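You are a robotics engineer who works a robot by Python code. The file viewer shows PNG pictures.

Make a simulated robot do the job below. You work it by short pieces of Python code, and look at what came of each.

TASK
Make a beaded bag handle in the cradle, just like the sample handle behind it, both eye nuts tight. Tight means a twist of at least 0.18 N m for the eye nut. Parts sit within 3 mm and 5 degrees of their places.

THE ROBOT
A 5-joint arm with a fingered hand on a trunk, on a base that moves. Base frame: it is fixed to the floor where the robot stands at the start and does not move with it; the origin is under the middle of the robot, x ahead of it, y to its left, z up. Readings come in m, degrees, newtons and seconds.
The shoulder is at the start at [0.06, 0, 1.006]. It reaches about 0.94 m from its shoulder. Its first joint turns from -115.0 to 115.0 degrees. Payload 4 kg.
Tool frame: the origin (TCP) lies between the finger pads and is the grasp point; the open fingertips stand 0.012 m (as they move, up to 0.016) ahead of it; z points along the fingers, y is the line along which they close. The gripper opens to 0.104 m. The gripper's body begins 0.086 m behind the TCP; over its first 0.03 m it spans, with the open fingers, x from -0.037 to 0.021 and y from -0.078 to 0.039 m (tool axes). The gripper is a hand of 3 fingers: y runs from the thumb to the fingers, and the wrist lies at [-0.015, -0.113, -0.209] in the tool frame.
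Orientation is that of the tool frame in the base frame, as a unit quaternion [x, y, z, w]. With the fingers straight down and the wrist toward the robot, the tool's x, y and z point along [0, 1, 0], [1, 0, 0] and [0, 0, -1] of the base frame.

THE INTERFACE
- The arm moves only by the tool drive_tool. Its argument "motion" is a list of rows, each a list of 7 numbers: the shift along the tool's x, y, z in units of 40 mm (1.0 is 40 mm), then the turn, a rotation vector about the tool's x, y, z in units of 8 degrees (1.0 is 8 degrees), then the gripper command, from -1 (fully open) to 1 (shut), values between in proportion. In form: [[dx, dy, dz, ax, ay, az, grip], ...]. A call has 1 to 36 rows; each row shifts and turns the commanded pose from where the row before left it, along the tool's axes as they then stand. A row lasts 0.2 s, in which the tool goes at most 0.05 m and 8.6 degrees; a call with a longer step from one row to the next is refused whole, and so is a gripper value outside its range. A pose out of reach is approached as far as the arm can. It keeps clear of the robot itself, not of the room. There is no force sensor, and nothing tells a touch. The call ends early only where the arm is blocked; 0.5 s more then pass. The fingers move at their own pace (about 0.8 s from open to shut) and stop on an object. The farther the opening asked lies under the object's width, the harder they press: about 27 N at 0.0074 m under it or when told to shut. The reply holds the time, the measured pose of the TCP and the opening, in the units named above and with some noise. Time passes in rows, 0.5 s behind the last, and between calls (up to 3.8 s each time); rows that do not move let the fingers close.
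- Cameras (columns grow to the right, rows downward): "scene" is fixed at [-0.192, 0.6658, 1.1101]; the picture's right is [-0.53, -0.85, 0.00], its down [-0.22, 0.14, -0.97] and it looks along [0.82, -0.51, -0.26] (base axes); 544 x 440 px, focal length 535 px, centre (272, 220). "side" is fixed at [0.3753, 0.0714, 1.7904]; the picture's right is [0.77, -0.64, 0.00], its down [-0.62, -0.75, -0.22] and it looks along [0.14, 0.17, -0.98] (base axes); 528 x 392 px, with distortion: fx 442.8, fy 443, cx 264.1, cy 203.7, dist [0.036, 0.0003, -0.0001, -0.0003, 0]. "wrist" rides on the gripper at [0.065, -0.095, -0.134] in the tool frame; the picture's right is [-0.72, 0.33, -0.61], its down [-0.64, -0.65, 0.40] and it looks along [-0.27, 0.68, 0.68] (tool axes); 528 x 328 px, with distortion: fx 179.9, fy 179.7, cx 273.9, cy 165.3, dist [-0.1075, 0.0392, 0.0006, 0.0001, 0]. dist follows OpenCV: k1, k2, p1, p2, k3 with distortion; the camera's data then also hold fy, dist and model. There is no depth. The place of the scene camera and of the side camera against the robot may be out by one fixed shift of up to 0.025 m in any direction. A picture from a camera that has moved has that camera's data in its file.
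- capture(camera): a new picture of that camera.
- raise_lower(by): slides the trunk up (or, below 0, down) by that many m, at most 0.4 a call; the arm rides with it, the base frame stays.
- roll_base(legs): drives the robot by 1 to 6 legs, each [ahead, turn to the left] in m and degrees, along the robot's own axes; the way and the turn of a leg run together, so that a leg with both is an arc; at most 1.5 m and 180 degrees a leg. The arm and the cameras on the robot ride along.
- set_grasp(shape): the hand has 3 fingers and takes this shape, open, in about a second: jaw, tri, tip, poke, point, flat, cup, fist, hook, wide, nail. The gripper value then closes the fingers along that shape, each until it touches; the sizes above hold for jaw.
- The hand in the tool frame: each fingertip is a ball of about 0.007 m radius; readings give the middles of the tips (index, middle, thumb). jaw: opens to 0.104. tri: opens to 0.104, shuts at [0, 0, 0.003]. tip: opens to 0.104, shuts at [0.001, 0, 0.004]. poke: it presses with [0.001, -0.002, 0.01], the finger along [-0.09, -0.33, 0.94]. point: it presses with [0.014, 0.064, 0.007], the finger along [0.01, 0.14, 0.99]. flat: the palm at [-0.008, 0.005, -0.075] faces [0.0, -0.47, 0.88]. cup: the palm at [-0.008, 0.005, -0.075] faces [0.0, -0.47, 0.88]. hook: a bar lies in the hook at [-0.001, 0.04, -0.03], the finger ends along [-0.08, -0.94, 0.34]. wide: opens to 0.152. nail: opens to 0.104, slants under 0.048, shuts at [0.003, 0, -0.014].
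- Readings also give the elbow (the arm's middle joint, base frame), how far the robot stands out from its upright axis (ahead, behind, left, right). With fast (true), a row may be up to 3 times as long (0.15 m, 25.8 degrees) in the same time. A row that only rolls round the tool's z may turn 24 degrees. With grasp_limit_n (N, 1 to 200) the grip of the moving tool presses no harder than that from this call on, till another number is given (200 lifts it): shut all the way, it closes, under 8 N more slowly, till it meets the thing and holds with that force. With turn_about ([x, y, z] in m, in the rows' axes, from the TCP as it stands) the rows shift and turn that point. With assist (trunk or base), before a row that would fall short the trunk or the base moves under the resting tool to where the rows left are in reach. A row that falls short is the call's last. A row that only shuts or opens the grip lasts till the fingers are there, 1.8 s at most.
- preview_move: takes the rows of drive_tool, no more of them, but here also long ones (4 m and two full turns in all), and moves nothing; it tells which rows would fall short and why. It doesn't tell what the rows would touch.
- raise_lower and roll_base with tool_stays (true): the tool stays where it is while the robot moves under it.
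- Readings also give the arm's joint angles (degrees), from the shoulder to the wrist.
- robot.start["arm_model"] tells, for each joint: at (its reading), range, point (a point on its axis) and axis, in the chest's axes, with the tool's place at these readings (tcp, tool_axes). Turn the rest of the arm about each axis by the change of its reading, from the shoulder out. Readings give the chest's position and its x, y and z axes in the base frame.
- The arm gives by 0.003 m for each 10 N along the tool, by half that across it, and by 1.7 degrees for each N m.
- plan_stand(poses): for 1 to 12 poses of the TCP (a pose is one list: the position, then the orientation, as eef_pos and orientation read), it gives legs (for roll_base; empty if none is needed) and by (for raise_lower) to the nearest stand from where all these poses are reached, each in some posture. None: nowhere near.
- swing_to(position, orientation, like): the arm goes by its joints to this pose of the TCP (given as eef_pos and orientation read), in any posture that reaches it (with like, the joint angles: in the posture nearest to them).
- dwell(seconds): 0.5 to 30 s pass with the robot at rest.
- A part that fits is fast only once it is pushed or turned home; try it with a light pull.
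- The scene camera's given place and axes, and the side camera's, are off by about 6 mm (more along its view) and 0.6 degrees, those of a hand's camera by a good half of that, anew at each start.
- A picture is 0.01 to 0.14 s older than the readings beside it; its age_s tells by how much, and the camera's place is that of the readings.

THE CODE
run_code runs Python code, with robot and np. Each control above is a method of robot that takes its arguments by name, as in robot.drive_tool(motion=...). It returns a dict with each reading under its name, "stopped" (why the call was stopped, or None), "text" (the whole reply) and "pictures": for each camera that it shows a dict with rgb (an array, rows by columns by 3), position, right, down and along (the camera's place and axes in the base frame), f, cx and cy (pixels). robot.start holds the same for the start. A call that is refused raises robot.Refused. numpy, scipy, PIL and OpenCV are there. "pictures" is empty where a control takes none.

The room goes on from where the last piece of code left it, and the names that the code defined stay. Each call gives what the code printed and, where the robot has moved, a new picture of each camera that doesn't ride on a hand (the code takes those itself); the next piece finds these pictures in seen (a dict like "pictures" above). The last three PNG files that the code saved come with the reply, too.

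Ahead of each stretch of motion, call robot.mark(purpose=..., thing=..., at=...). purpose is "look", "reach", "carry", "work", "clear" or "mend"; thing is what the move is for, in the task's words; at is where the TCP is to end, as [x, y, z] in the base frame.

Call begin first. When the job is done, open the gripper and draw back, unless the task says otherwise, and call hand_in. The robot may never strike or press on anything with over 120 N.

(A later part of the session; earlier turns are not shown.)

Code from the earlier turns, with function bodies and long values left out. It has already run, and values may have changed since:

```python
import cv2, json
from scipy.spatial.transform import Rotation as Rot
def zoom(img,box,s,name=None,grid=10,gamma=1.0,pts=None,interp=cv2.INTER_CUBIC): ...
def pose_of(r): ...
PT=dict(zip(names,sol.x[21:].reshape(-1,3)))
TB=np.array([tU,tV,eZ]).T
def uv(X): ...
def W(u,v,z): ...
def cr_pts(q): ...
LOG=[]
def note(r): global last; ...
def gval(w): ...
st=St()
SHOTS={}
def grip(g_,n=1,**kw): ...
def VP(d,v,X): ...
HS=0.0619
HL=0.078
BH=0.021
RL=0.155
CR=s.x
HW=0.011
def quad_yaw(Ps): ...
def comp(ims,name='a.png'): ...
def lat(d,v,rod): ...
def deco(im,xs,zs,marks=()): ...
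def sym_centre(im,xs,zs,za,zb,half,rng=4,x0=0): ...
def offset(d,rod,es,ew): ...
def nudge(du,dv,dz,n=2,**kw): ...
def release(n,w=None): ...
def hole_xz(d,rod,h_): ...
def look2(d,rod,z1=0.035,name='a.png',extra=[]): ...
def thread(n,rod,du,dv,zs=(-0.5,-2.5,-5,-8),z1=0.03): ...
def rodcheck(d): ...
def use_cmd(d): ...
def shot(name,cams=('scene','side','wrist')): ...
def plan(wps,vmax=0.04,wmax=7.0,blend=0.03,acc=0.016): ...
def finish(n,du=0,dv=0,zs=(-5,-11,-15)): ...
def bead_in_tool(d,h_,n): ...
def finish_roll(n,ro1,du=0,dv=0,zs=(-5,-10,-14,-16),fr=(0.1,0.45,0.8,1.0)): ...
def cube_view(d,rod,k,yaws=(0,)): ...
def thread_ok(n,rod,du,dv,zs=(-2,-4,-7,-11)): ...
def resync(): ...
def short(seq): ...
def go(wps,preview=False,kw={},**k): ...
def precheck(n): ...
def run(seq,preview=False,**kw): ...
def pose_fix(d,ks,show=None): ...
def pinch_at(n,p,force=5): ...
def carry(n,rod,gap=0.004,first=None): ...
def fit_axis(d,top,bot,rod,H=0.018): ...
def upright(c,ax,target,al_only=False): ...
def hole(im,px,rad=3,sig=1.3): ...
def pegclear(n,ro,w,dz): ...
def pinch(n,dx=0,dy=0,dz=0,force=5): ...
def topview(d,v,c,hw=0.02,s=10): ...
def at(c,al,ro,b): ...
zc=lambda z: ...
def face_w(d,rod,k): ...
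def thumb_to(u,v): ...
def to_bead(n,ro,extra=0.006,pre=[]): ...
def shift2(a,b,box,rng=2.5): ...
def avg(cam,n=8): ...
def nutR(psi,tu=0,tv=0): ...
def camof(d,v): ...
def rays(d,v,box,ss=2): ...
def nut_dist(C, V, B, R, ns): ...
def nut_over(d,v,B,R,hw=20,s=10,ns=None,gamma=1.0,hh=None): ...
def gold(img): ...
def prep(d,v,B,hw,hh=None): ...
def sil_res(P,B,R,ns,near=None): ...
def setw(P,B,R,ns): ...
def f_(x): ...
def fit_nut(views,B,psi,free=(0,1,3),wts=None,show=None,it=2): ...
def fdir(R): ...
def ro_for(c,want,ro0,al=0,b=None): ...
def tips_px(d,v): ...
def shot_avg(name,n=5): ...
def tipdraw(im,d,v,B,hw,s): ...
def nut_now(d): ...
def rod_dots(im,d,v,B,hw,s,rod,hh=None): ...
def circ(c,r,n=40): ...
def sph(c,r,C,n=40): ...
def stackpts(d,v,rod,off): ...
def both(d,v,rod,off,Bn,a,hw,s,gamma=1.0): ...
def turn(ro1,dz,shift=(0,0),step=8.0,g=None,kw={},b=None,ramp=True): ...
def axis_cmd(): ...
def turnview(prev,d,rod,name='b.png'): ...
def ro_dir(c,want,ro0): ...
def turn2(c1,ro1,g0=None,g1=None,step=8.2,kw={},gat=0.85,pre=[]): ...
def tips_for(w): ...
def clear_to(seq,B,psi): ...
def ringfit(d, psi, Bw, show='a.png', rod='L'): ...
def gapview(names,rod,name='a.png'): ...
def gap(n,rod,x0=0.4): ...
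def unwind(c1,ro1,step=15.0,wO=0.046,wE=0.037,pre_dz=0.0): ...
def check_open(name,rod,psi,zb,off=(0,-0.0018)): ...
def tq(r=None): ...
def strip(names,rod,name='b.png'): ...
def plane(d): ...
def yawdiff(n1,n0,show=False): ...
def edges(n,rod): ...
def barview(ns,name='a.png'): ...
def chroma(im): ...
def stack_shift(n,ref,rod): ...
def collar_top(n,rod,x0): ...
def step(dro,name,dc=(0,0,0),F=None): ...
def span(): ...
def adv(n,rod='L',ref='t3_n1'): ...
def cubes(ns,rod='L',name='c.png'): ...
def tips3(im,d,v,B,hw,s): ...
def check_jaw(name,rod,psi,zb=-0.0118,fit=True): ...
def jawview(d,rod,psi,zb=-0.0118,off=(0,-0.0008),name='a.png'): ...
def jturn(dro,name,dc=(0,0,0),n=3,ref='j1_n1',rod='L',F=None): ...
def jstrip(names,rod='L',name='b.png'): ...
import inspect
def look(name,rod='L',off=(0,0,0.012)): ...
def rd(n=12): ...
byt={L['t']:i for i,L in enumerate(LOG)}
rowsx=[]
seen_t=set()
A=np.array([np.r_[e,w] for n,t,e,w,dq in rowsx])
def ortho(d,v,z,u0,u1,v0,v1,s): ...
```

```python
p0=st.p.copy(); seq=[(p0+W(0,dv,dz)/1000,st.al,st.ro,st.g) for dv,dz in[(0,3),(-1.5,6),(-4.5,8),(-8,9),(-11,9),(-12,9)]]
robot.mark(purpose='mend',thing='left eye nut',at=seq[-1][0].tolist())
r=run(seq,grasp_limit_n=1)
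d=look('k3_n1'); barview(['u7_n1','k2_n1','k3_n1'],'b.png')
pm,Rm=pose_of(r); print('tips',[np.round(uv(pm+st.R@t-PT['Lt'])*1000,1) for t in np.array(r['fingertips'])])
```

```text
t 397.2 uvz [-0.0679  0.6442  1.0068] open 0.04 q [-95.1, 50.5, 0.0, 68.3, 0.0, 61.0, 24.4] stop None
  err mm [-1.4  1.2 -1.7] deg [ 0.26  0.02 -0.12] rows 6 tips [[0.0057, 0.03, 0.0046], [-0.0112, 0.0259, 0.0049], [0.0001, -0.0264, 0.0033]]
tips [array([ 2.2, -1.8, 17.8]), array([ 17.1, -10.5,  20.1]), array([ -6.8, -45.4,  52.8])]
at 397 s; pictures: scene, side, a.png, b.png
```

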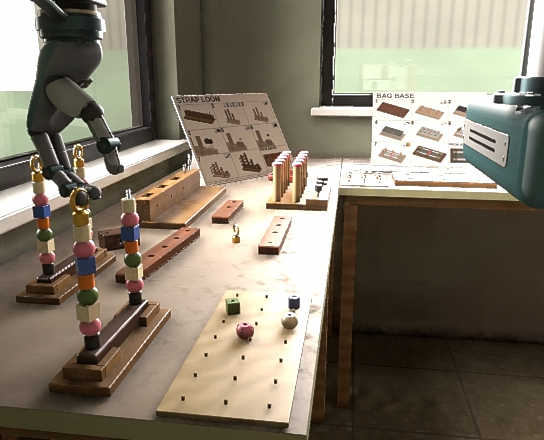

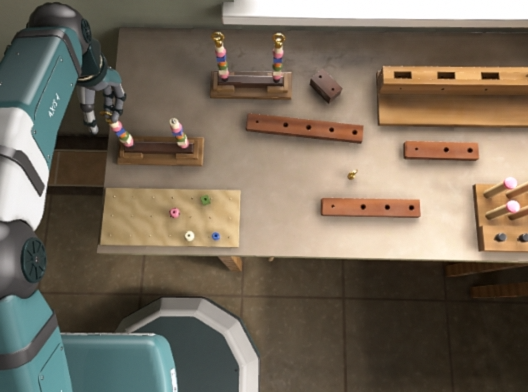

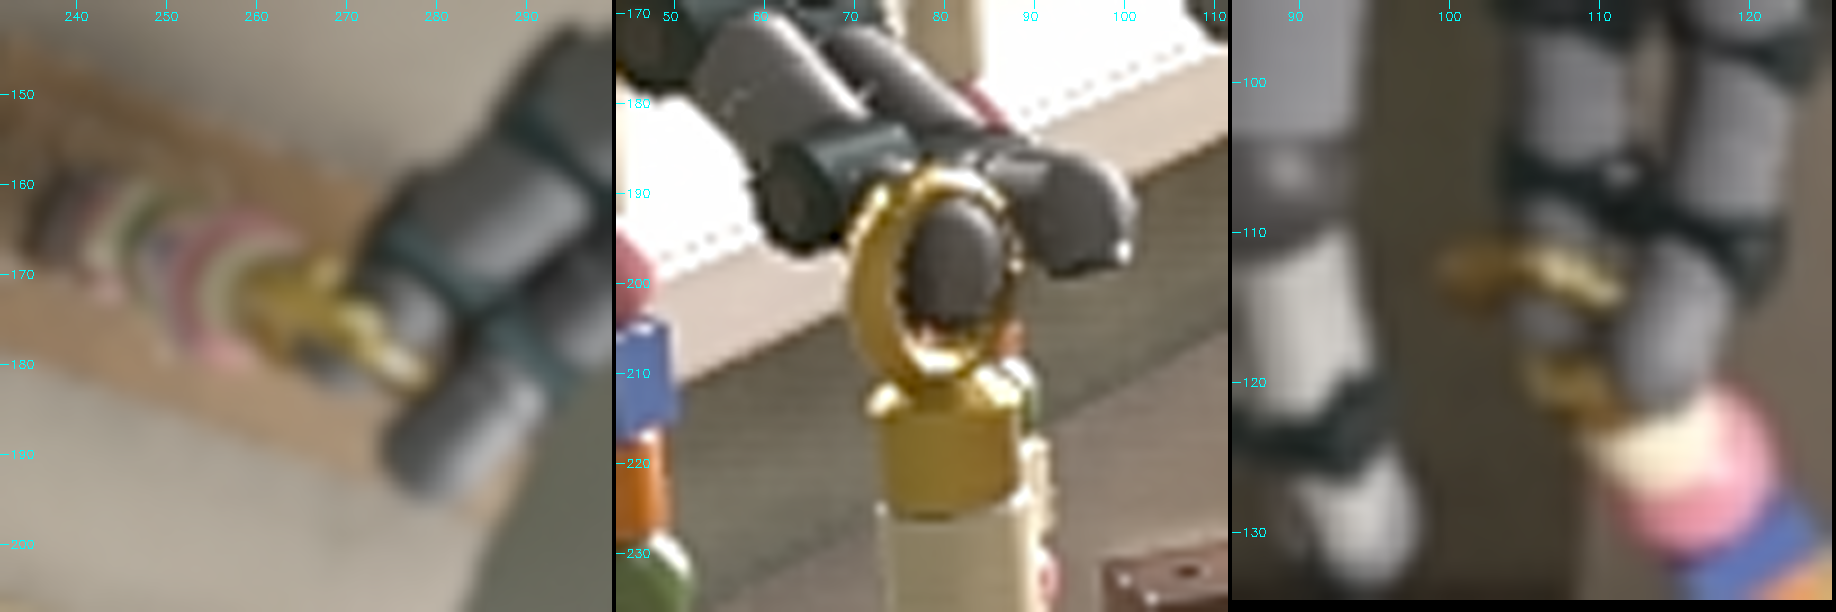

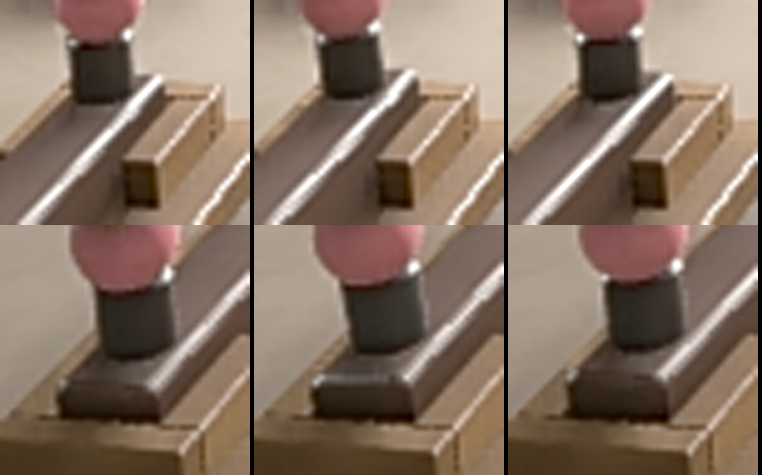

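```python
for n in ['m3_n1','j2_n1','j5_n1','k3_n1']:
    print(n,[np.round(stack_shift(n,'u7_n1',r_),2) for r_ in 'LR'])
d=SHOTS['k3_n1']; pm,Rm=pose_of(last); dd=dict(d); dd['cmd']=(pm,st.R)
Bs=PT['Lt']+W(0.0008,-0.0015,-0.0098); Rn=nutR(-17,0,0); Bw=Bs-(pm-st.p)+W(0,-0.0005,0.001)
comp([tips3(nut_over(d,'wrist',Bw,Rn,30,10,gamma=0.7),d,'wrist',Bw,30,10),tips3(nut_over(d,'scene',Bs,Rn,30,10,gamma=0.7),dd,'scene',Bs,30,10),tips3(nut_over(d,'side',Bs,Rn,20,15,gamma=0.8),dd,'side',Bs,20,15)],'a.png')
print([np.round(Rn.T@(pm+st.R@t-Bs)*1000-[0,0,24.5],1) for t in np.array(last['fingertips'])])
d2=shot_avg('k3b_n1',6); print(np.round(stack_shift('k3b_n1','u7_n1','L'),2))
```

```text
m3_n1 [array([-0.12,  0.82]), array([-0.06,  0.43])]
j2_n1 [array([-0.07,  0.29]), array([ 0.27, -0.2 ])]
j5_n1 [array([-0.12,  0.07]), array([ 0.7 , -0.81])]
k3_n1 [array([2.33, 1.28]), array([0.97, 0.21])]
[array([1.4, 0.2, 3.1]), array([18.2, -3.8,  5.4]), array([  5.6, -44.3,  38.1])]
[2.33 1.28]
at 397 s; pictures: a.png
```

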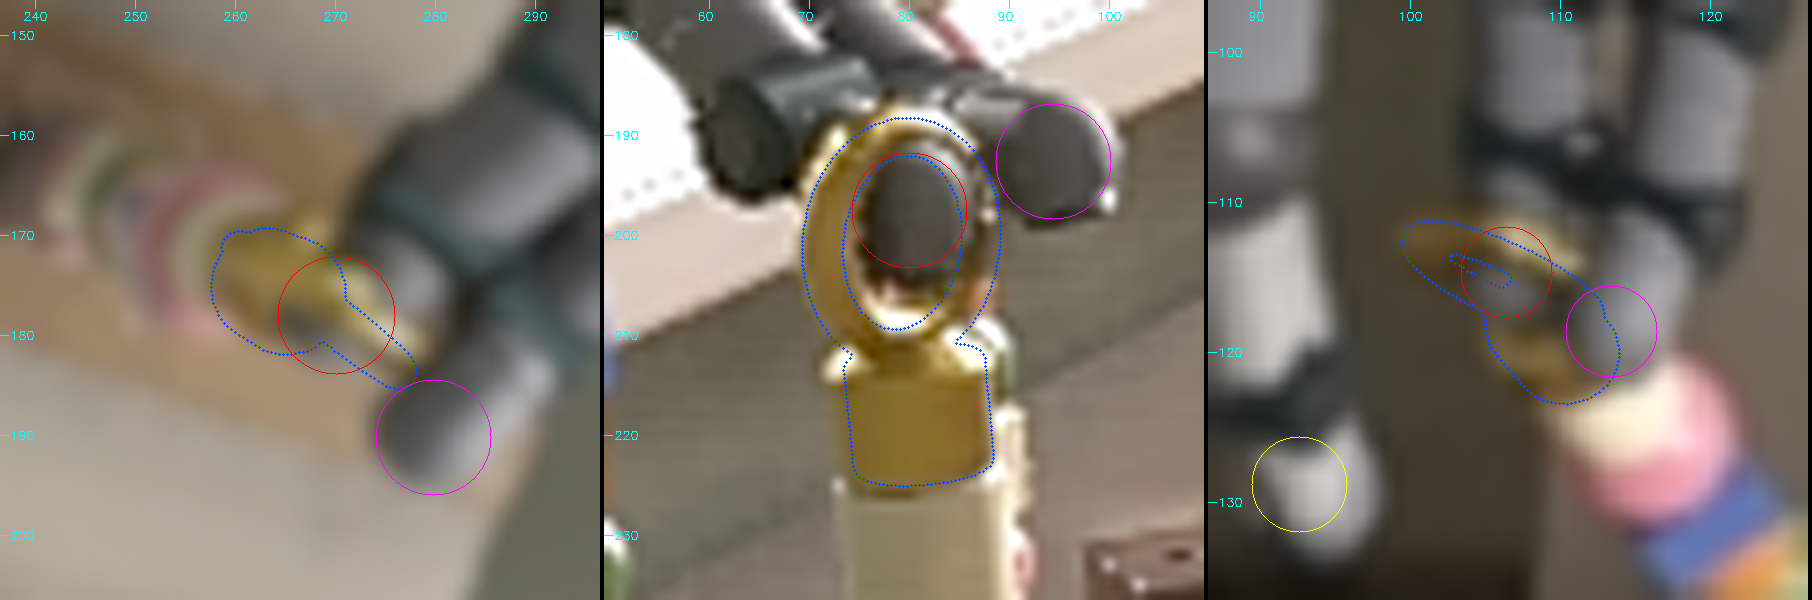

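```python
bI=np.array([0.0057,0.030,0.0046]); c0=st.p+st.R@bI; ro0=st.ro; seq=[]
for x,y in zip([0.15,0.4,0.65,0.87,1.0],[0.0,0.15,0.45,0.8,1.0]):
    c=c0+W(-3.0,0.3,-2.5)/1000*y; ro=ro_for(c,71+29*x,ro0,0,bI); seq.append((at(c,0,ro,bI),0,ro,st.g))
print(short(seq),[round(s[2],1) for s in seq])
robot.mark(purpose='mend',thing='left eye nut',at=seq[-1][0].tolist())
r=run(seq)
d=look('k4_n1'); barview(['u7_n1','k3_n1','k4_n1'],'b.png')
pm,Rm=pose_of(r); print('tips',[np.round(uv(pm+st.R@t-PT['Lt'])*1000,1) for t in np.array(r['fingertips'])])
print([np.round(stack_shift('k4_n1','u7_n1',r_),2) for r_ in 'LR'])
```

```text
None [np.float64(20.1), np.float64(13.0), np.float64(5.9), np.float64(-0.2), np.float64(-3.9)]
t 398.8 uvz [-0.0583  0.6452  1.0043] open 0.0387 q [-95.9, 53.2, 0.0, 63.5, 0.0, 63.4, -3.7] stop None
  err mm [ 0.4 -0.1 -1.7] deg [-0.13 -0.02 -0.15] rows 5 tips [[0.0056, 0.0273, 0.0046], [-0.0093, 0.0241, 0.0028], [0.0001, -0.0264, 0.0033]]
tips [array([ 1.5, -4.9, 16.9]), array([16.4, -3.7, 20.3]), array([ 14.2, -45.4,  50.3])]
[array([-0.27,  1.38]), array([0.69, 0.38])]
at 399 s; pictures: scene, side, a.png, b.png
```

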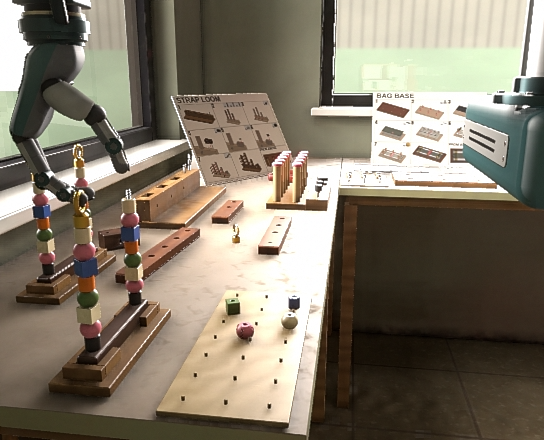

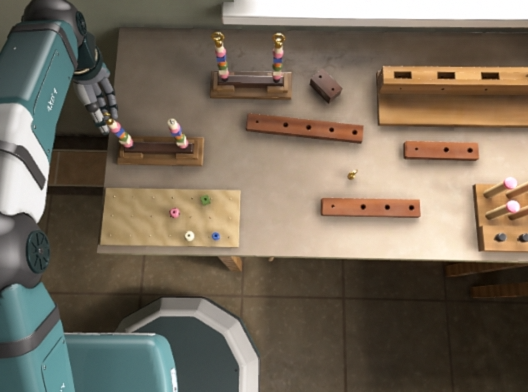

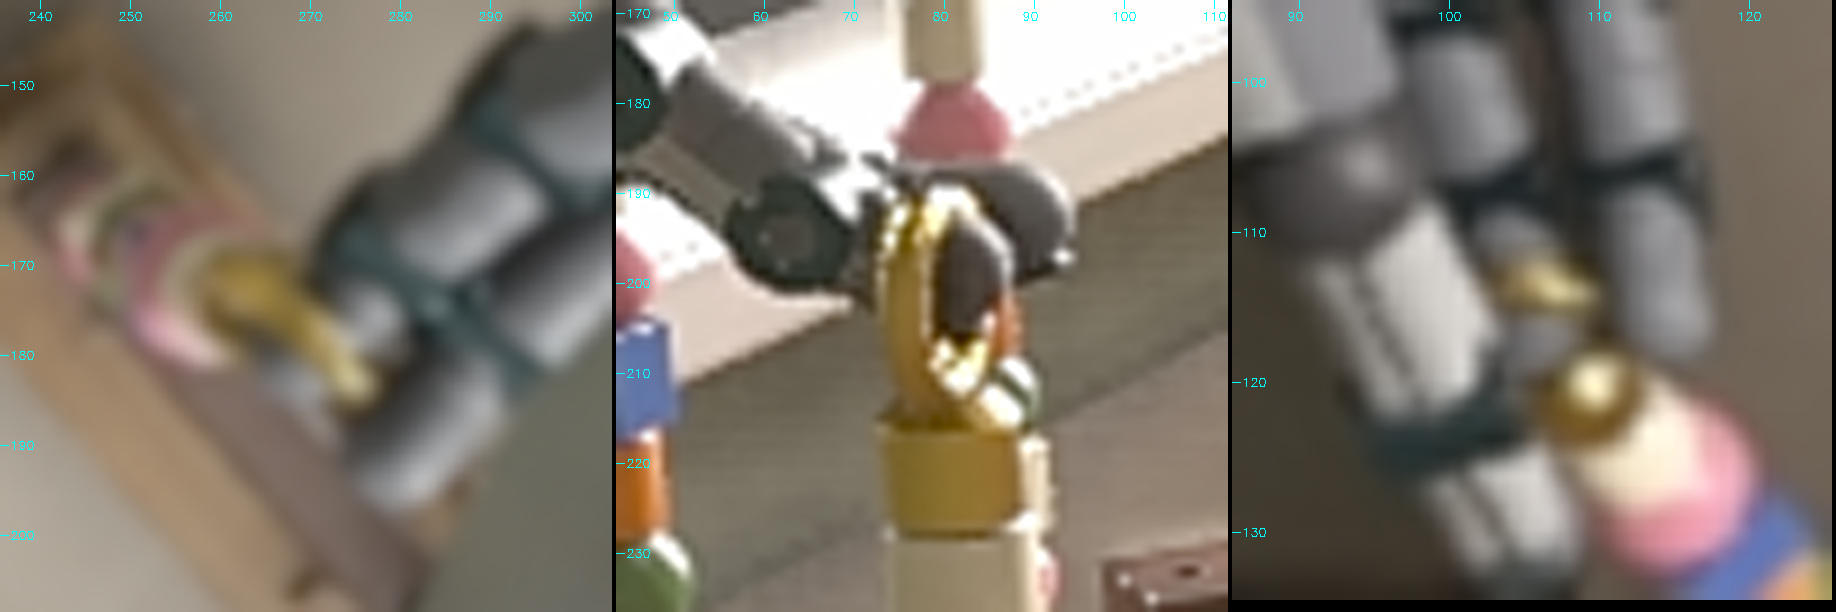

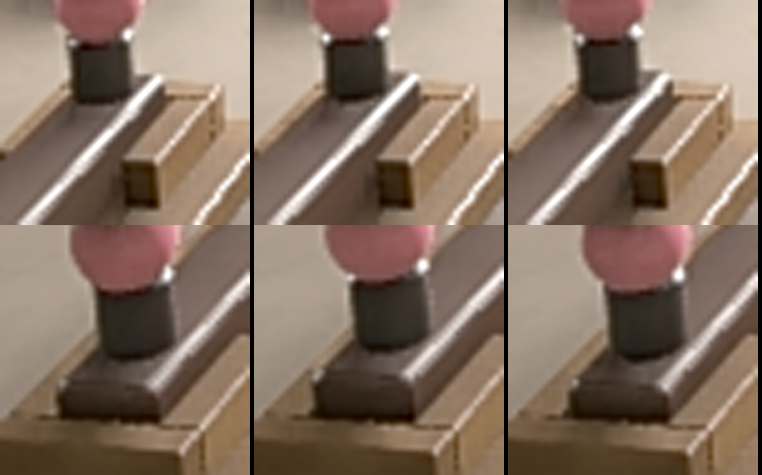

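```python
robot.mark(purpose='mend',thing='left eye nut',at=st.p.tolist())
r=grip(gval(0.016))
d=look('k5_n1'); barview(['u7_n1','k4_n1','k5_n1'],'b.png')
pm,Rm=pose_of(r); print('tips',[np.round(uv(pm+st.R@t-PT['Lt'])*1000,1) for t in np.array(r['fingertips'])])
print([np.round(stack_shift('k5_n1','u7_n1',r_),2) for r_ in 'LR']); cubes(['u7_n1','k3_n1','k5_n1'],'L')
```

```text
t 403.9 uvz [-0.0584  0.6451  1.0042] open 0.0361 q [-95.9, 53.2, 0.0, 63.6, 0.0, 63.3, -3.7] stop None
  err mm [ 0.3 -0.2 -1.8] tips [[0.0068, 0.0274, 0.0042], [-0.0118, 0.0234, 0.0024], [0.0004, -0.0248, 0.0028]]
tips [array([ 0.2, -4.8, 17.1]), array([18.9, -3.7, 21. ]), array([ 13.6, -44. ,  49.6])]
[array([-0.34,  2.3 ]), array([0.08, 2.38])]
at 417 s; pictures: scene, side, a.png, b.png, c.png
```

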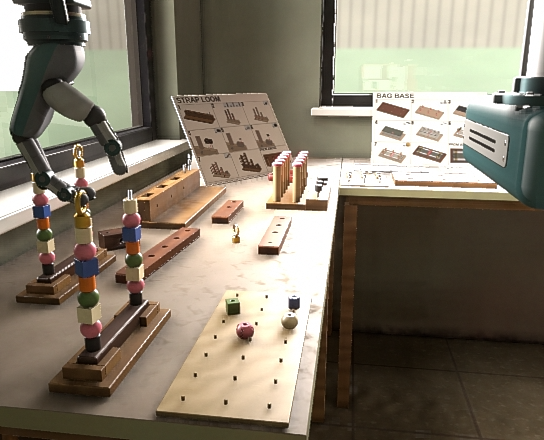

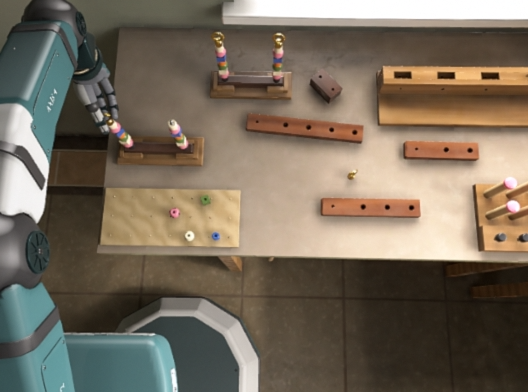

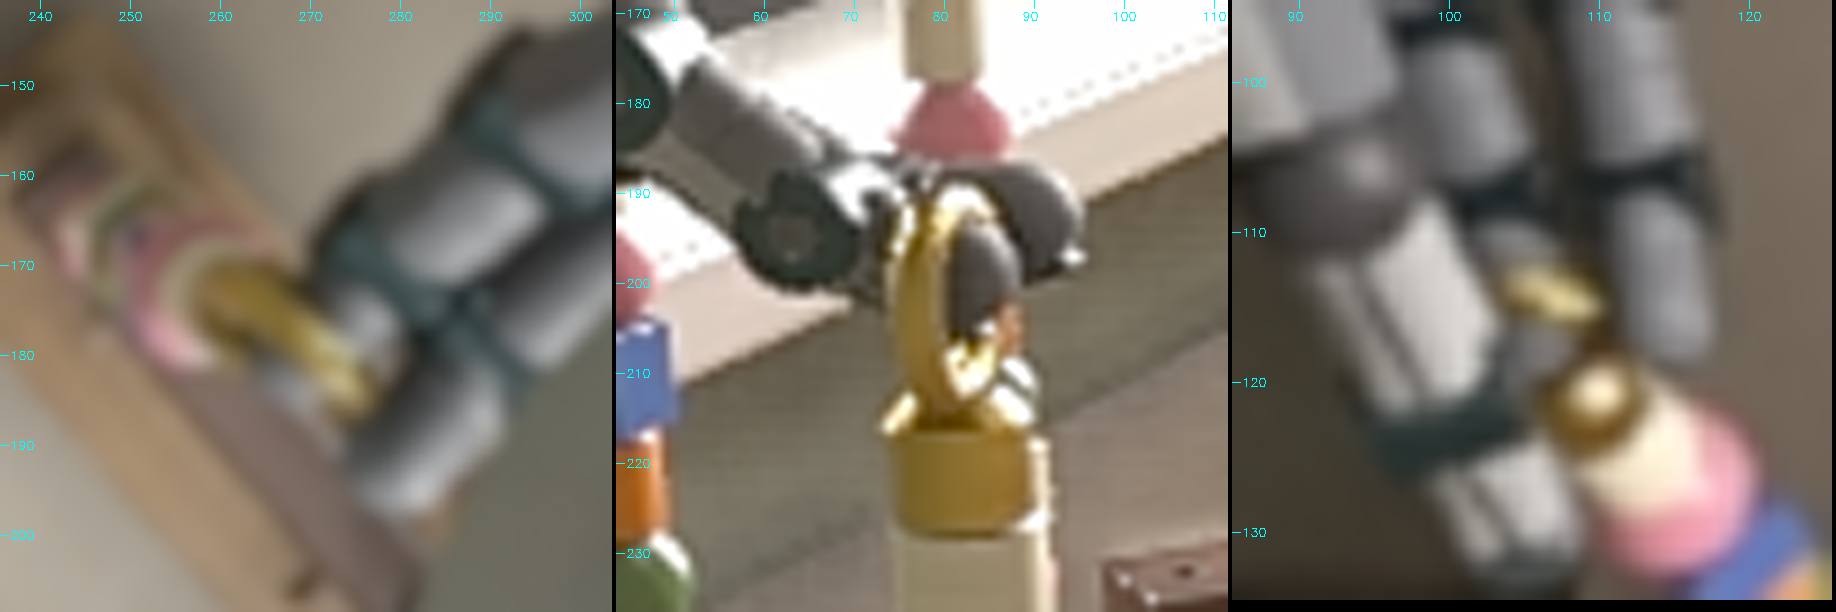

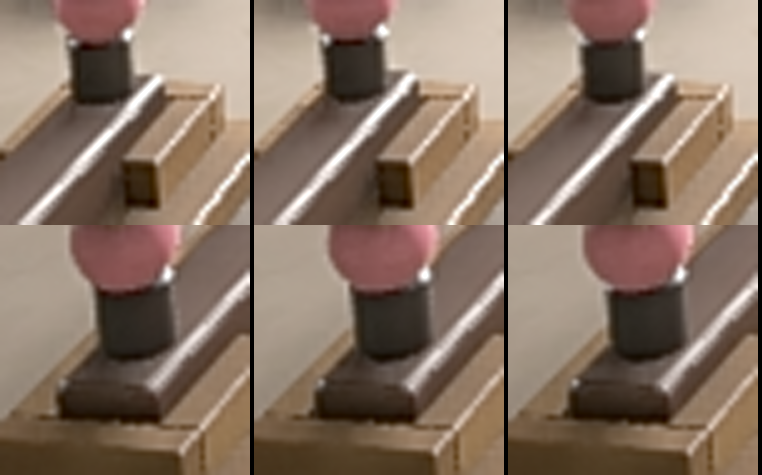

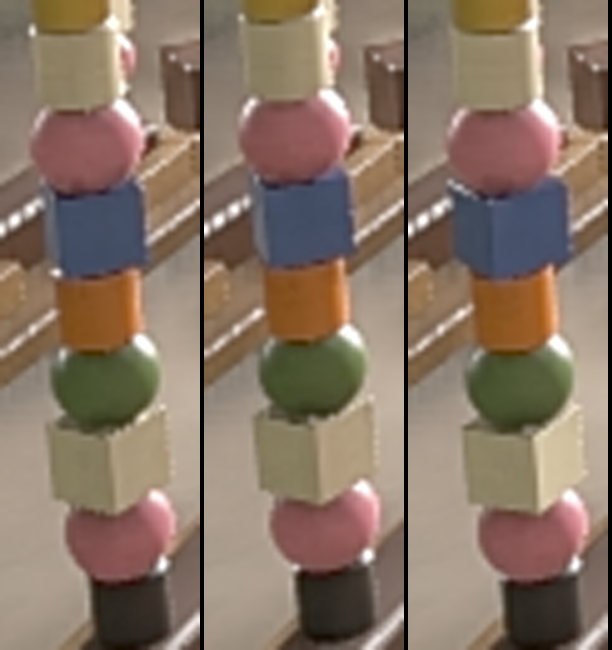

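```python
r=robot.dwell(seconds=0.5); note(r); pm,Rm=pose_of(r); print(r['text'])
d=SHOTS['k5_n1']; dd=dict(d); dd['cmd']=(pm,st.R); d['r']['fingertips']=r['fingertips']
Bs=PT['Lt']+W(0.0,-0.0028,-0.0120); Rn=nutR(4,0,0); Bw=Bs-(pm-st.p)+W(0,-0.0005,0.001)
comp([tips3(nut_over(d,'wrist',Bw,Rn,30,10,gamma=0.7),d,'wrist',Bw,30,10),tips3(nut_over(d,'scene',Bs,Rn,30,10,gamma=0.7),dd,'scene',Bs,30,10),tips3(nut_over(d,'side',Bs,Rn,20,15,gamma=0.8),dd,'side',Bs,20,15)],'a.png')
print([np.round(Rn.T@(pm+st.R@t-Bs)*1000-[0,0,24.5],1) for t in np.array(last['fingertips'])])
for L in LOG[-40:]: print(L['t'],L['shape'],L['opening'],L['fingertips'])
```

```text
t 419.4 uvz [-0.0584  0.6451  1.0042] open 0.0349 q [-95.9, 53.2, 0.0, 63.6, 0.0, 63.3, -3.7] stop None
t: 419.4
eef_pos: [0.3773, 0.5265, 1.0042]
orientation: [0.253, 0.914, -0.307, -0.085]
opening: 0.0349
shape: jaw
fingertips: [[0.0065, 0.0269, 0.0045], [-0.0118, 0.0234, 0.0024], [-0.0002, -0.0241, 0.0026]]
joint angles: [-95.9, 53.2, 0.0, 63.6, 0.0, 63.3, -3.7]
elbow: [0.2193, 0.2755, 1.3665]
trunk travel left (down, up): [-0.707, 0.283]
robot x, y, heading: [0.0068, 0.0715, -40.3]
stands out: [0.286, 0.286, 0.675, 0.326]
chest position: [0.0056, 0.0734, 1.1941]
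chest axes: [[0.76, -0.6499, -0.0001], [0.6499, 0.76, -0.0003], [0.0003, 0.0002, 1.0]]
[array([ 0.4, -2.6,  4.7]), array([18.8, -2.2,  8.5]), array([ 11.2, -41.3,  36.9])]
334.8 tip 0.0184 [[0.0006, 0.0152, 0.0029], [-0.008, -0.0033, -0.059], [0.0001, -0.0151, 0.0033]]
336.4 tip 0.0184 [[0.0006, 0.0152, 0.0029], [-0.008, -0.0033, -0.059], [-0.001, -0.0143, 0.002]]
338.5 tip 0.0167 [[0.0005, 0.0151, 0.0032], [-0.008, -0.0033, -0.059], [-0.0002, -0.015, 0.0029]]
345.2 tip 0.0331 [[0.0002, 0.0227, 0.0037], [-0.0086, -0.0042, -0.0475], [0.0004, -0.0233, 0.0026]]
346.5 tip 0.0172 [[0.0019, 0.0047, 0.0], [-0.0088, -0.0038, -0.0529], [0.0011, -0.0051, -0.0002]]
348.6 tip 0.0 [[0.0012, 0.0081, 0.0049], [-0.0092, -0.0032, -0.0502], [-0.0002, -0.0027, 0.0031]]
350.6 tip 0.0 [[0.0014, 0.0066, 0.0035], [-0.0091, -0.002, -0.0581], [-0.0016, -0.0021, 0.0013]]
352.5 tip 0.0379 [[0.0008, 0.026, 0.0039], [-0.0085, -0.0046, -0.047], [-0.0006, -0.0268, 0.0028]]
353.0 tip 0.0379 [[0.0008, 0.026, 0.0039], [-0.0085, -0.0046, -0.047], [-0.0006, -0.0268, 0.0028]]
354.5 tip 0.0209 [[0.0007, 0.0147, 0.0042], [-0.009, -0.0042, -0.0521], [0.0004, -0.0172, 0.0019]]
356.3 tip 0.0174 [[0.0012, 0.0138, 0.0036], [-0.0082, -0.0034, -0.0583], [-0.0005, -0.0158, 0.003]]
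357.8 tip 0.0173 [[0.0012, 0.0138, 0.0036], [-0.0082, -0.0034, -0.0583], [0.0009, -0.0168, 0.0037]]
359.2 tip 0.0173 [[0.0012, 0.0138, 0.0036], [-0.0082, -0.0034, -0.0583], [0.0009, -0.0168, 0.0037]]
360.7 tip 0.0174 [[0.0012, 0.0138, 0.0036], [-0.0082, -0.0034, -0.0583], [0.0009, -0.0168, 0.0037]]
362.1 tip 0.0176 [[0.002, 0.0136, 0.0035], [-0.0082, -0.0034, -0.0583], [0.0017, -0.0163, 0.003]]
363.5 tip 0.0177 [[0.0014, 0.014, 0.0032], [-0.0082, -0.0034, -0.0583], [0.0017, -0.0163, 0.003]]
364.9 tip 0.0171 [[0.0005, 0.0128, 0.0026], [-0.0082, -0.0034, -0.0583], [-0.0008, -0.0178, 0.0027]]
366.3 tip 0.018 [[-0.0001, 0.0124, 0.0026], [-0.0082, -0.0034, -0.0583], [0.0006, -0.0177, 0.0026]]
367.9 tip 0.0 [[0.0022, 0.0038, 0.0042], [-0.0084, -0.0037, -0.0484], [0.0005, -0.006, 0.003]]
369.4 tip 0.0 [[0.008, 0.0032, 0.0037], [-0.0088, -0.0015, -0.0584], [-0.0005, -0.0031, 0.0023]]
372.7 tip 0.0341 [[0.0005, 0.025, 0.0043], [-0.0086, -0.004, -0.0462], [0.0001, -0.0259, 0.0033]]
373.4 tip 0.0345 [[0.0005, 0.025, 0.0043], [-0.0086, -0.004, -0.0462], [0.0001, -0.0259, 0.0033]]
374.5 tip 0.0136 [[0.0012, 0.0125, 0.0041], [-0.0091, -0.0032, -0.0511], [-0.0007, -0.0174, 0.003]]
375.6 tip 0.0107 [[0.0021, 0.0058, 0.0029], [-0.0092, -0.0032, -0.0576], [-0.0054, -0.0104, 0.0011]]
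377.8 tip 0.0385 [[-0.0001, 0.0272, 0.0044], [-0.0092, -0.0042, -0.0477], [0.0003, -0.0271, 0.0029]]
380.7 tip 0.0736 [[0.0004, 0.0421, 0.0035], [-0.0091, -0.0039, -0.047], [0.0001, -0.0434, 0.0032]]
381.6 jaw 0.0967 [[0.0058, 0.0594, 0.0028], [-0.0112, 0.0535, 0.0052], [0.0007, -0.0589, 0.0024]]
383.4 jaw 0.0221 [[0.006, 0.0118, 0.0034], [-0.0109, 0.0176, 0.0024], [0.0005, -0.0116, 0.0009]]
384.7 jaw 0.0187 [[0.0063, 0.0162, 0.004], [-0.0118, 0.0162, 0.0039], [0.0002, -0.0186, 0.0032]]
386.0 jaw 0.002 [[0.0061, 0.0066, 0.0033], [-0.0115, 0.0081, 0.0041], [0.0002, -0.0099, 0.0031]]
387.4 jaw 0.0006 [[0.0054, 0.0037, 0.0024], [-0.0114, 0.0066, 0.0039], [0.002, -0.0079, 0.003]]
388.5 jaw 0.0001 [[0.0063, 0.0041, 0.0032], [-0.0107, 0.0048, 0.0036], [-0.0001, -0.0064, 0.0026]]
391.4 jaw 0.0001 [[0.0064, 0.0032, 0.0029], [-0.0109, 0.0019, 0.0023], [-0.001, -0.0035, 0.0014]]
393.3 jaw 0.0393 [[0.0055, 0.0218, 0.0022], [-0.0111, 0.0277, 0.0042], [-0.0004, -0.0258, 0.0028]]
395.0 jaw 0.0373 [[0.007, 0.0299, 0.0046], [-0.0108, 0.0217, 0.0025], [0.0001, -0.0264, 0.0033]]
395.5 jaw 0.0404 [[0.0069, 0.0311, 0.0041], [-0.0111, 0.0232, 0.0026], [0.0001, -0.0264, 0.0033]]
397.2 jaw 0.04 [[0.0057, 0.03, 0.0046], [-0.0112, 0.0259, 0.0049], [0.0001, -0.0264, 0.0033]]
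398.8 jaw 0.0387 [[0.0056, 0.0273, 0.0046], [-0.0093, 0.0241, 0.0028], [0.0001, -0.0264, 0.0033]]
403.9 jaw 0.0361 [[0.0068, 0.0274, 0.0042], [-0.0118, 0.0234, 0.0024], [0.0004, -0.0248, 0.0028]]
419.4 jaw 0.0349 [[0.0065, 0.0269, 0.0045], [-0.0118, 0.0234, 0.0024], [-0.0002, -0.0241, 0.0026]]
at 420 s; pictures: scene, side, a.png
```

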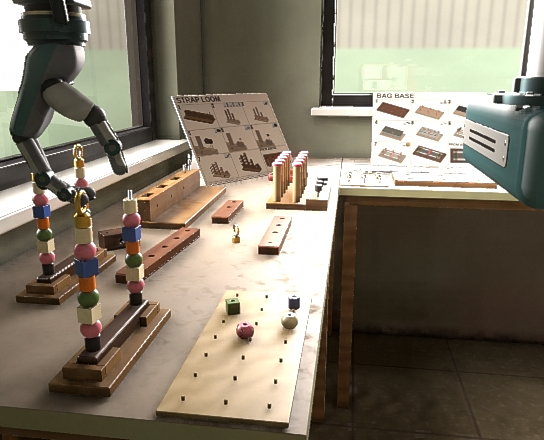

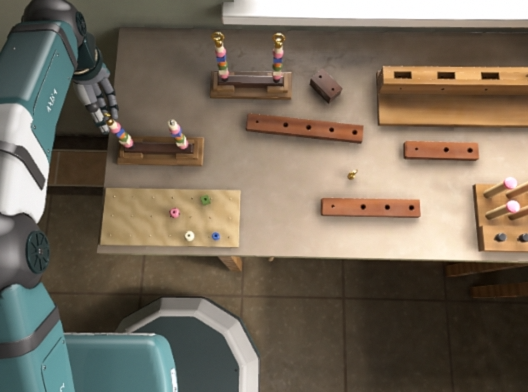

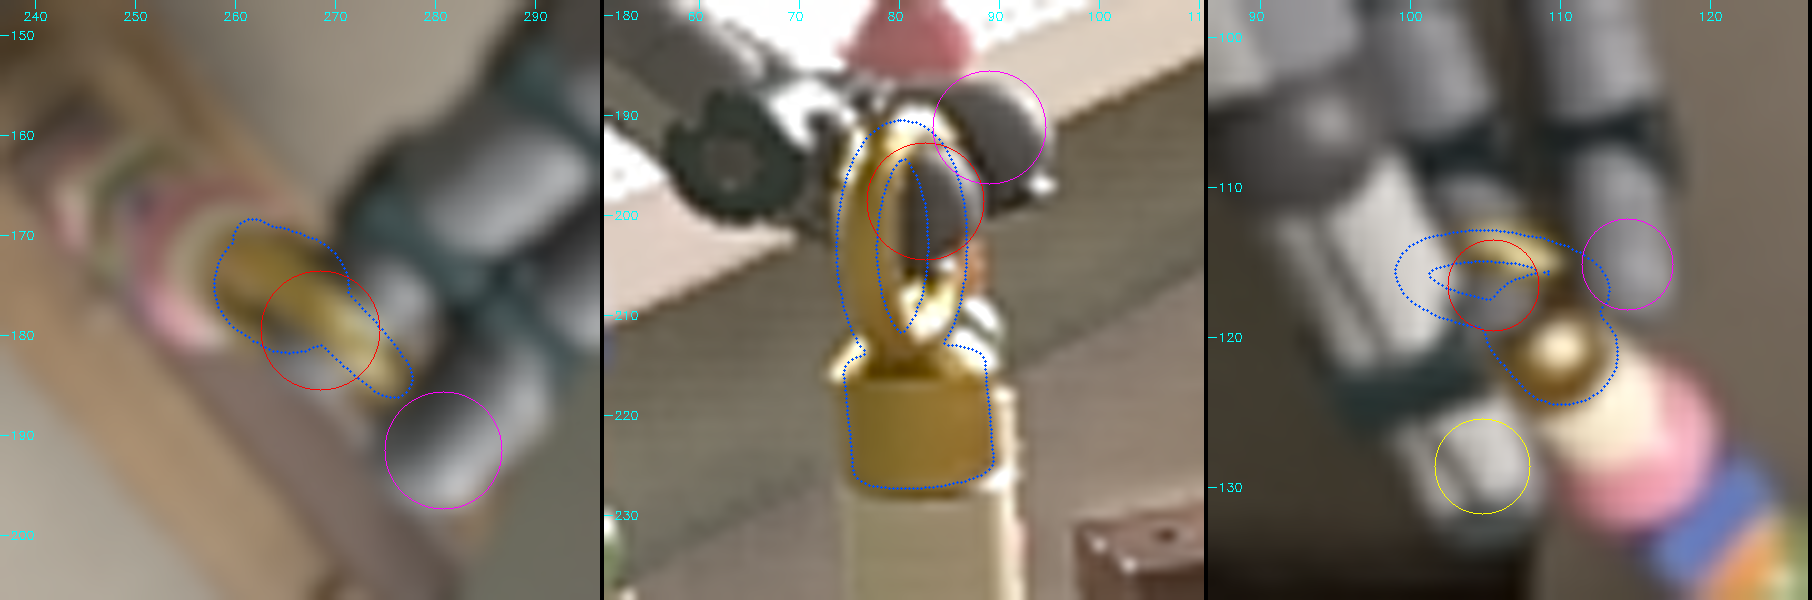

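```python
bI=np.array([0.006,0.027,0.0044]); c0=st.p+st.R@bI; ro0=st.ro; f0=fdir(st.R); seq=[]
for x,y in zip([0.08,0.3,0.55,0.8,0.95,1.0],[0.6,1,1,1,1,1]):
    c=c0+W(1.0,0.8*x,0.7)/1000*y; ro=ro_for(c,f0+32*x,ro0,0,bI); seq.append((at(c,0,ro,bI),0,ro,st.g))
print(short(seq),[round(s[2],1) for s in seq])
robot.mark(purpose='mend',thing='left eye nut',at=seq[-1][0].tolist())
r=run(seq)
d=look('k6_n1'); barview(['u7_n1','k5_n1','k6_n1'],'b.png')
pm,Rm=pose_of(r); print('tips',[np.round(uv(pm+st.R@t-PT['Lt'])*1000,1) for t in np.array(r['fingertips'])])
print([np.round(stack_shift('k6_n1','u7_n1',r_),2) for r_ in 'LR']); cubes(['u7_n1','k5_n1','k6_n1'],'L')
```

```text
None [np.float64(-6.4), np.float64(-13.3), np.float64(-21.0), np.float64(-28.7), np.float64(-33.3), np.float64(-34.8)]
t 423.9 uvz [-0.0501  0.6546  1.0035] open 0.0349 q [-96.9, 55.1, 0.0, 59.9, 0.0, 65.0, -34.6] stop None
  err mm [-0.3  1.  -3.2] deg [ 0.04 -0.01 -0.22] rows 6 tips [[0.0059, 0.0259, 0.0043], [-0.0112, 0.0247, 0.003], [-0.0002, -0.0241, 0.0026]]
tips [array([ 2. , -3.7, 17.2]), array([14.9,  7.6, 19. ]), array([ 32.6, -28.5,  48.7])]
[array([1.22, 1.8 ]), array([0.57, 0.81])]
at 437 s; pictures: scene, side, a.png, b.png, c.png
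```

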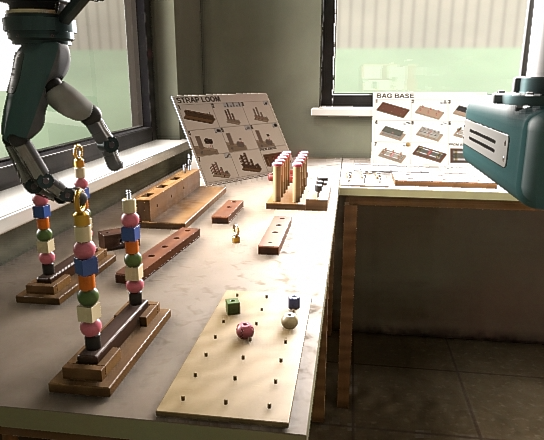

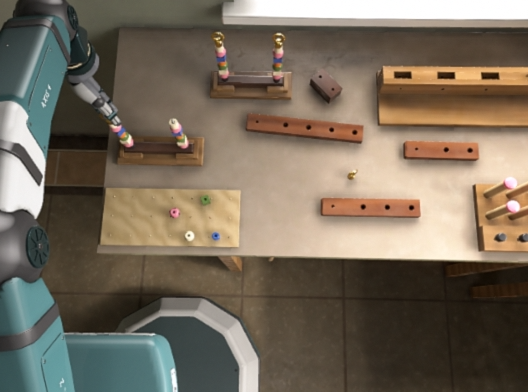

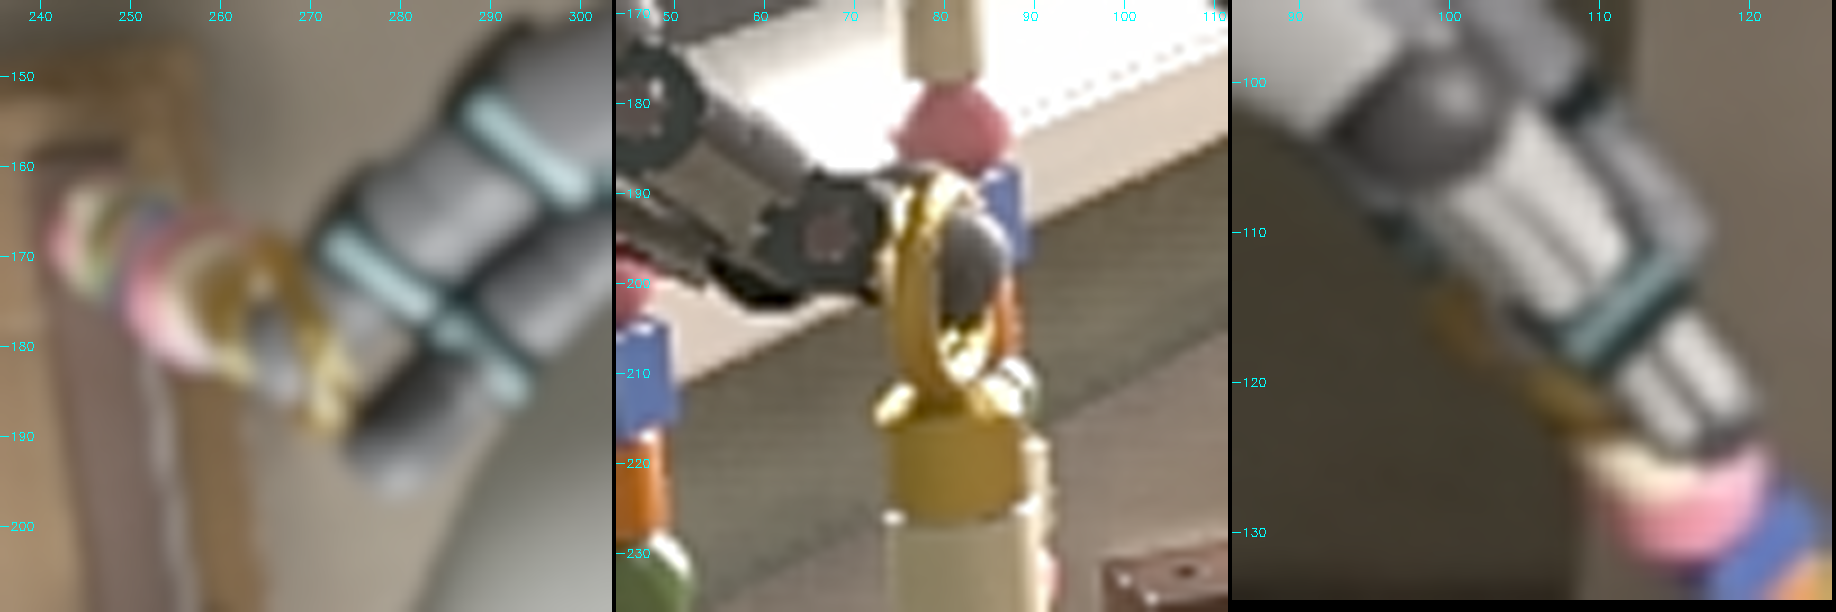

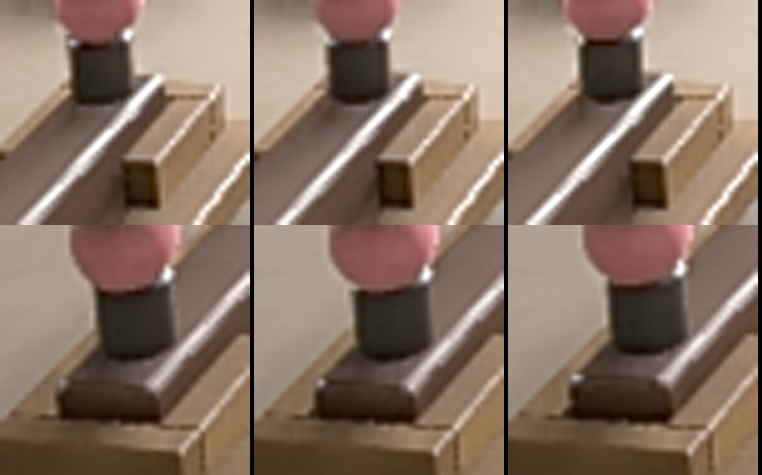

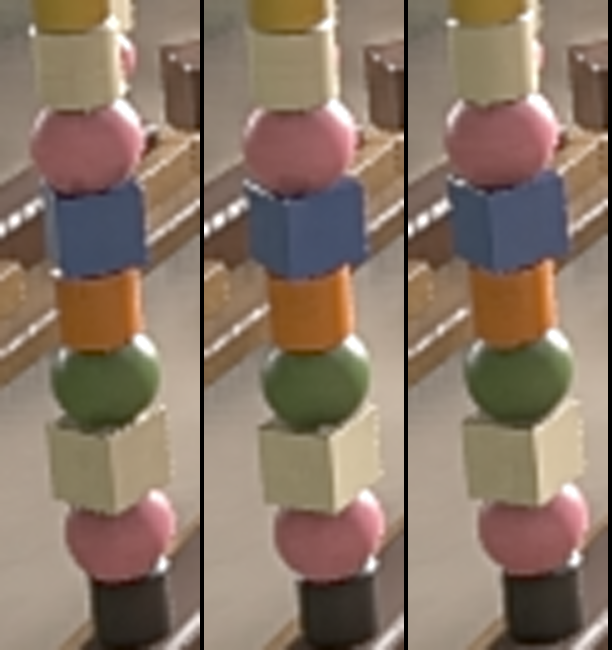

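```python
p0=st.p.copy(); a=np.radians(116); seq=[]
for du,s_,dz in[(-0.6,0,-2.0),(-1.3,0.5,-3.8),(-1.5,3,-4.5),(-1.5,8,-4.7),(-1.5,12.5,-4.5),(-1.5,14,-4.3)]:
    seq.append((p0+W(du+s_*np.cos(a),s_*np.sin(a),dz)/1000,0,st.ro-0.0,st.g))
robot.mark(purpose='mend',thing='left eye nut',at=seq[-1][0].tolist())
r=run(seq)
d=look('k7_n1'); barview(['u7_n1','k6_n1','k7_n1'],'b.png')
pm,Rm=pose_of(r); print('tips',[np.round(uv(pm+st.R@t-PT['Lt'])*1000,1) for t in np.array(r['fingertips'])])
print([np.round(stack_shift('k7_n1','u7_n1',r_),2) for r_ in 'LR'])
```

```text
t 439.3 uvz [-0.0579  0.6669  1.0011] open 0.0315 q [-97.5, 58.3, 0.0, 54.7, 0.0, 67.1, -34.8] stop None
  err mm [-0.5  0.7 -1.3] deg [-0.11 -0.   -0.1 ] rows 6 tips [[0.0057, 0.0212, 0.0033], [-0.0108, 0.0234, 0.0045], [-0.0007, -0.0229, 0.0029]]
tips [array([-3.6,  6.2, 18.5]), array([ 7.8, 18.2, 16.2]), array([ 24.8, -15.2,  45.3])]
[array([ 0.84, -6.39]), array([ 2.6 , -6.87])]
at 452 s; pictures: scene, side, a.png, b.png
```

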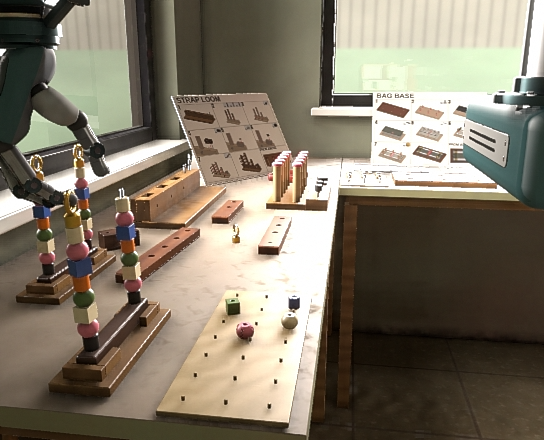

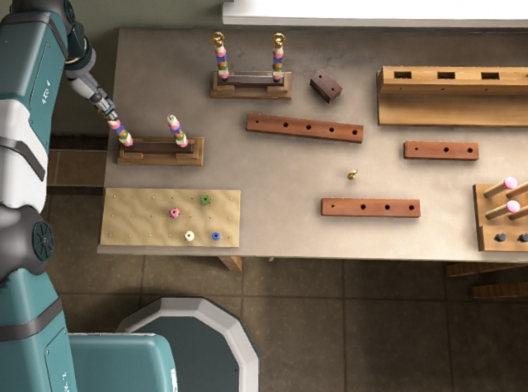

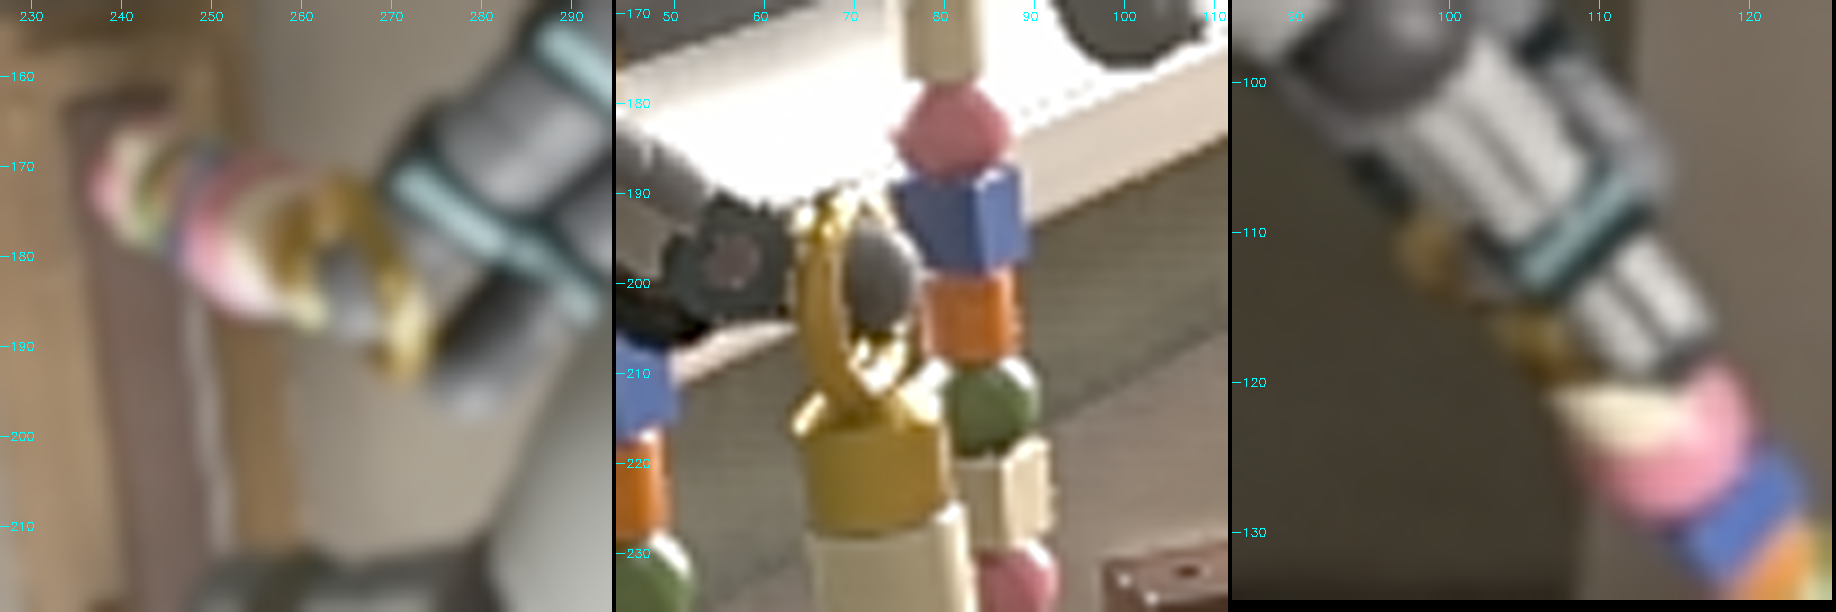

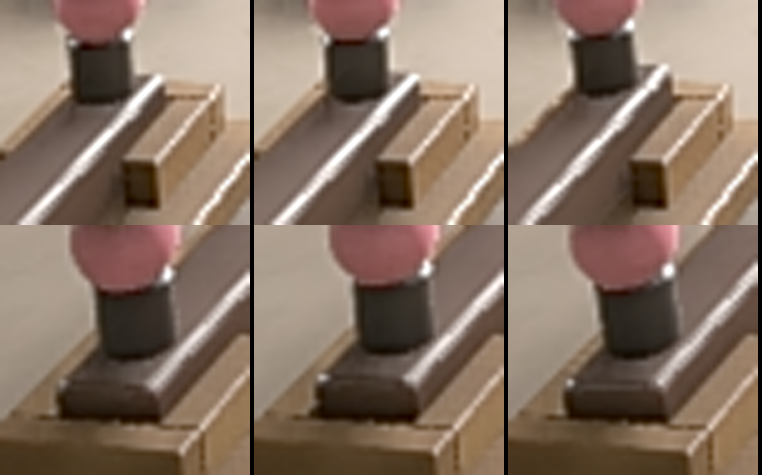

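```python
p0=st.p.copy(); g_=gval(0.034); seq=[]
for du,dz in[(2.0,0),(4.5,0),(6.0,-0.4),(6.3,-1.0),(6.3,-1.6),(6.3,-2.2)]:
    seq.append((p0+W(du,0,dz)/1000,0,st.ro,g_))
robot.mark(purpose='mend',thing='left eye nut',at=seq[-1][0].tolist())
r=run(seq,grasp_limit_n=6)
d=look('k8_n1'); barview(['u7_n1','k7_n1','k8_n1'],'b.png')
pm,Rm=pose_of(r); print('tips',[np.round(uv(pm+st.R@t-PT['Lt'])*1000,1) for t in np.array(r['fingertips'])])
print([np.round(stack_shift('k8_n1','u7_n1',r_),2) for r_ in 'LR'])
```

```text
t 454.6 uvz [-0.0535  0.6676  1.0013] open 0.0339 q [-97.0, 58.2, 0.0, 54.9, 0.0, 66.8, -34.8] stop None
  err mm [-2.4  1.4  1.1] deg [ 0.11 -0.09  0.2 ] rows 6 tips [[0.006, 0.0215, 0.0042], [-0.0115, 0.0243, 0.0046], [-0.0001, -0.0245, 0.0032]]
tips [array([ 0.9,  6.6, 17.8]), array([12.6, 19.8, 15.8]), array([ 29.6, -16.2,  46.2])]
[array([ 1.88, -6.12]), array([ 1.66, -7.53])]
at 455 s; pictures: scene, side, a.png, b.png
```

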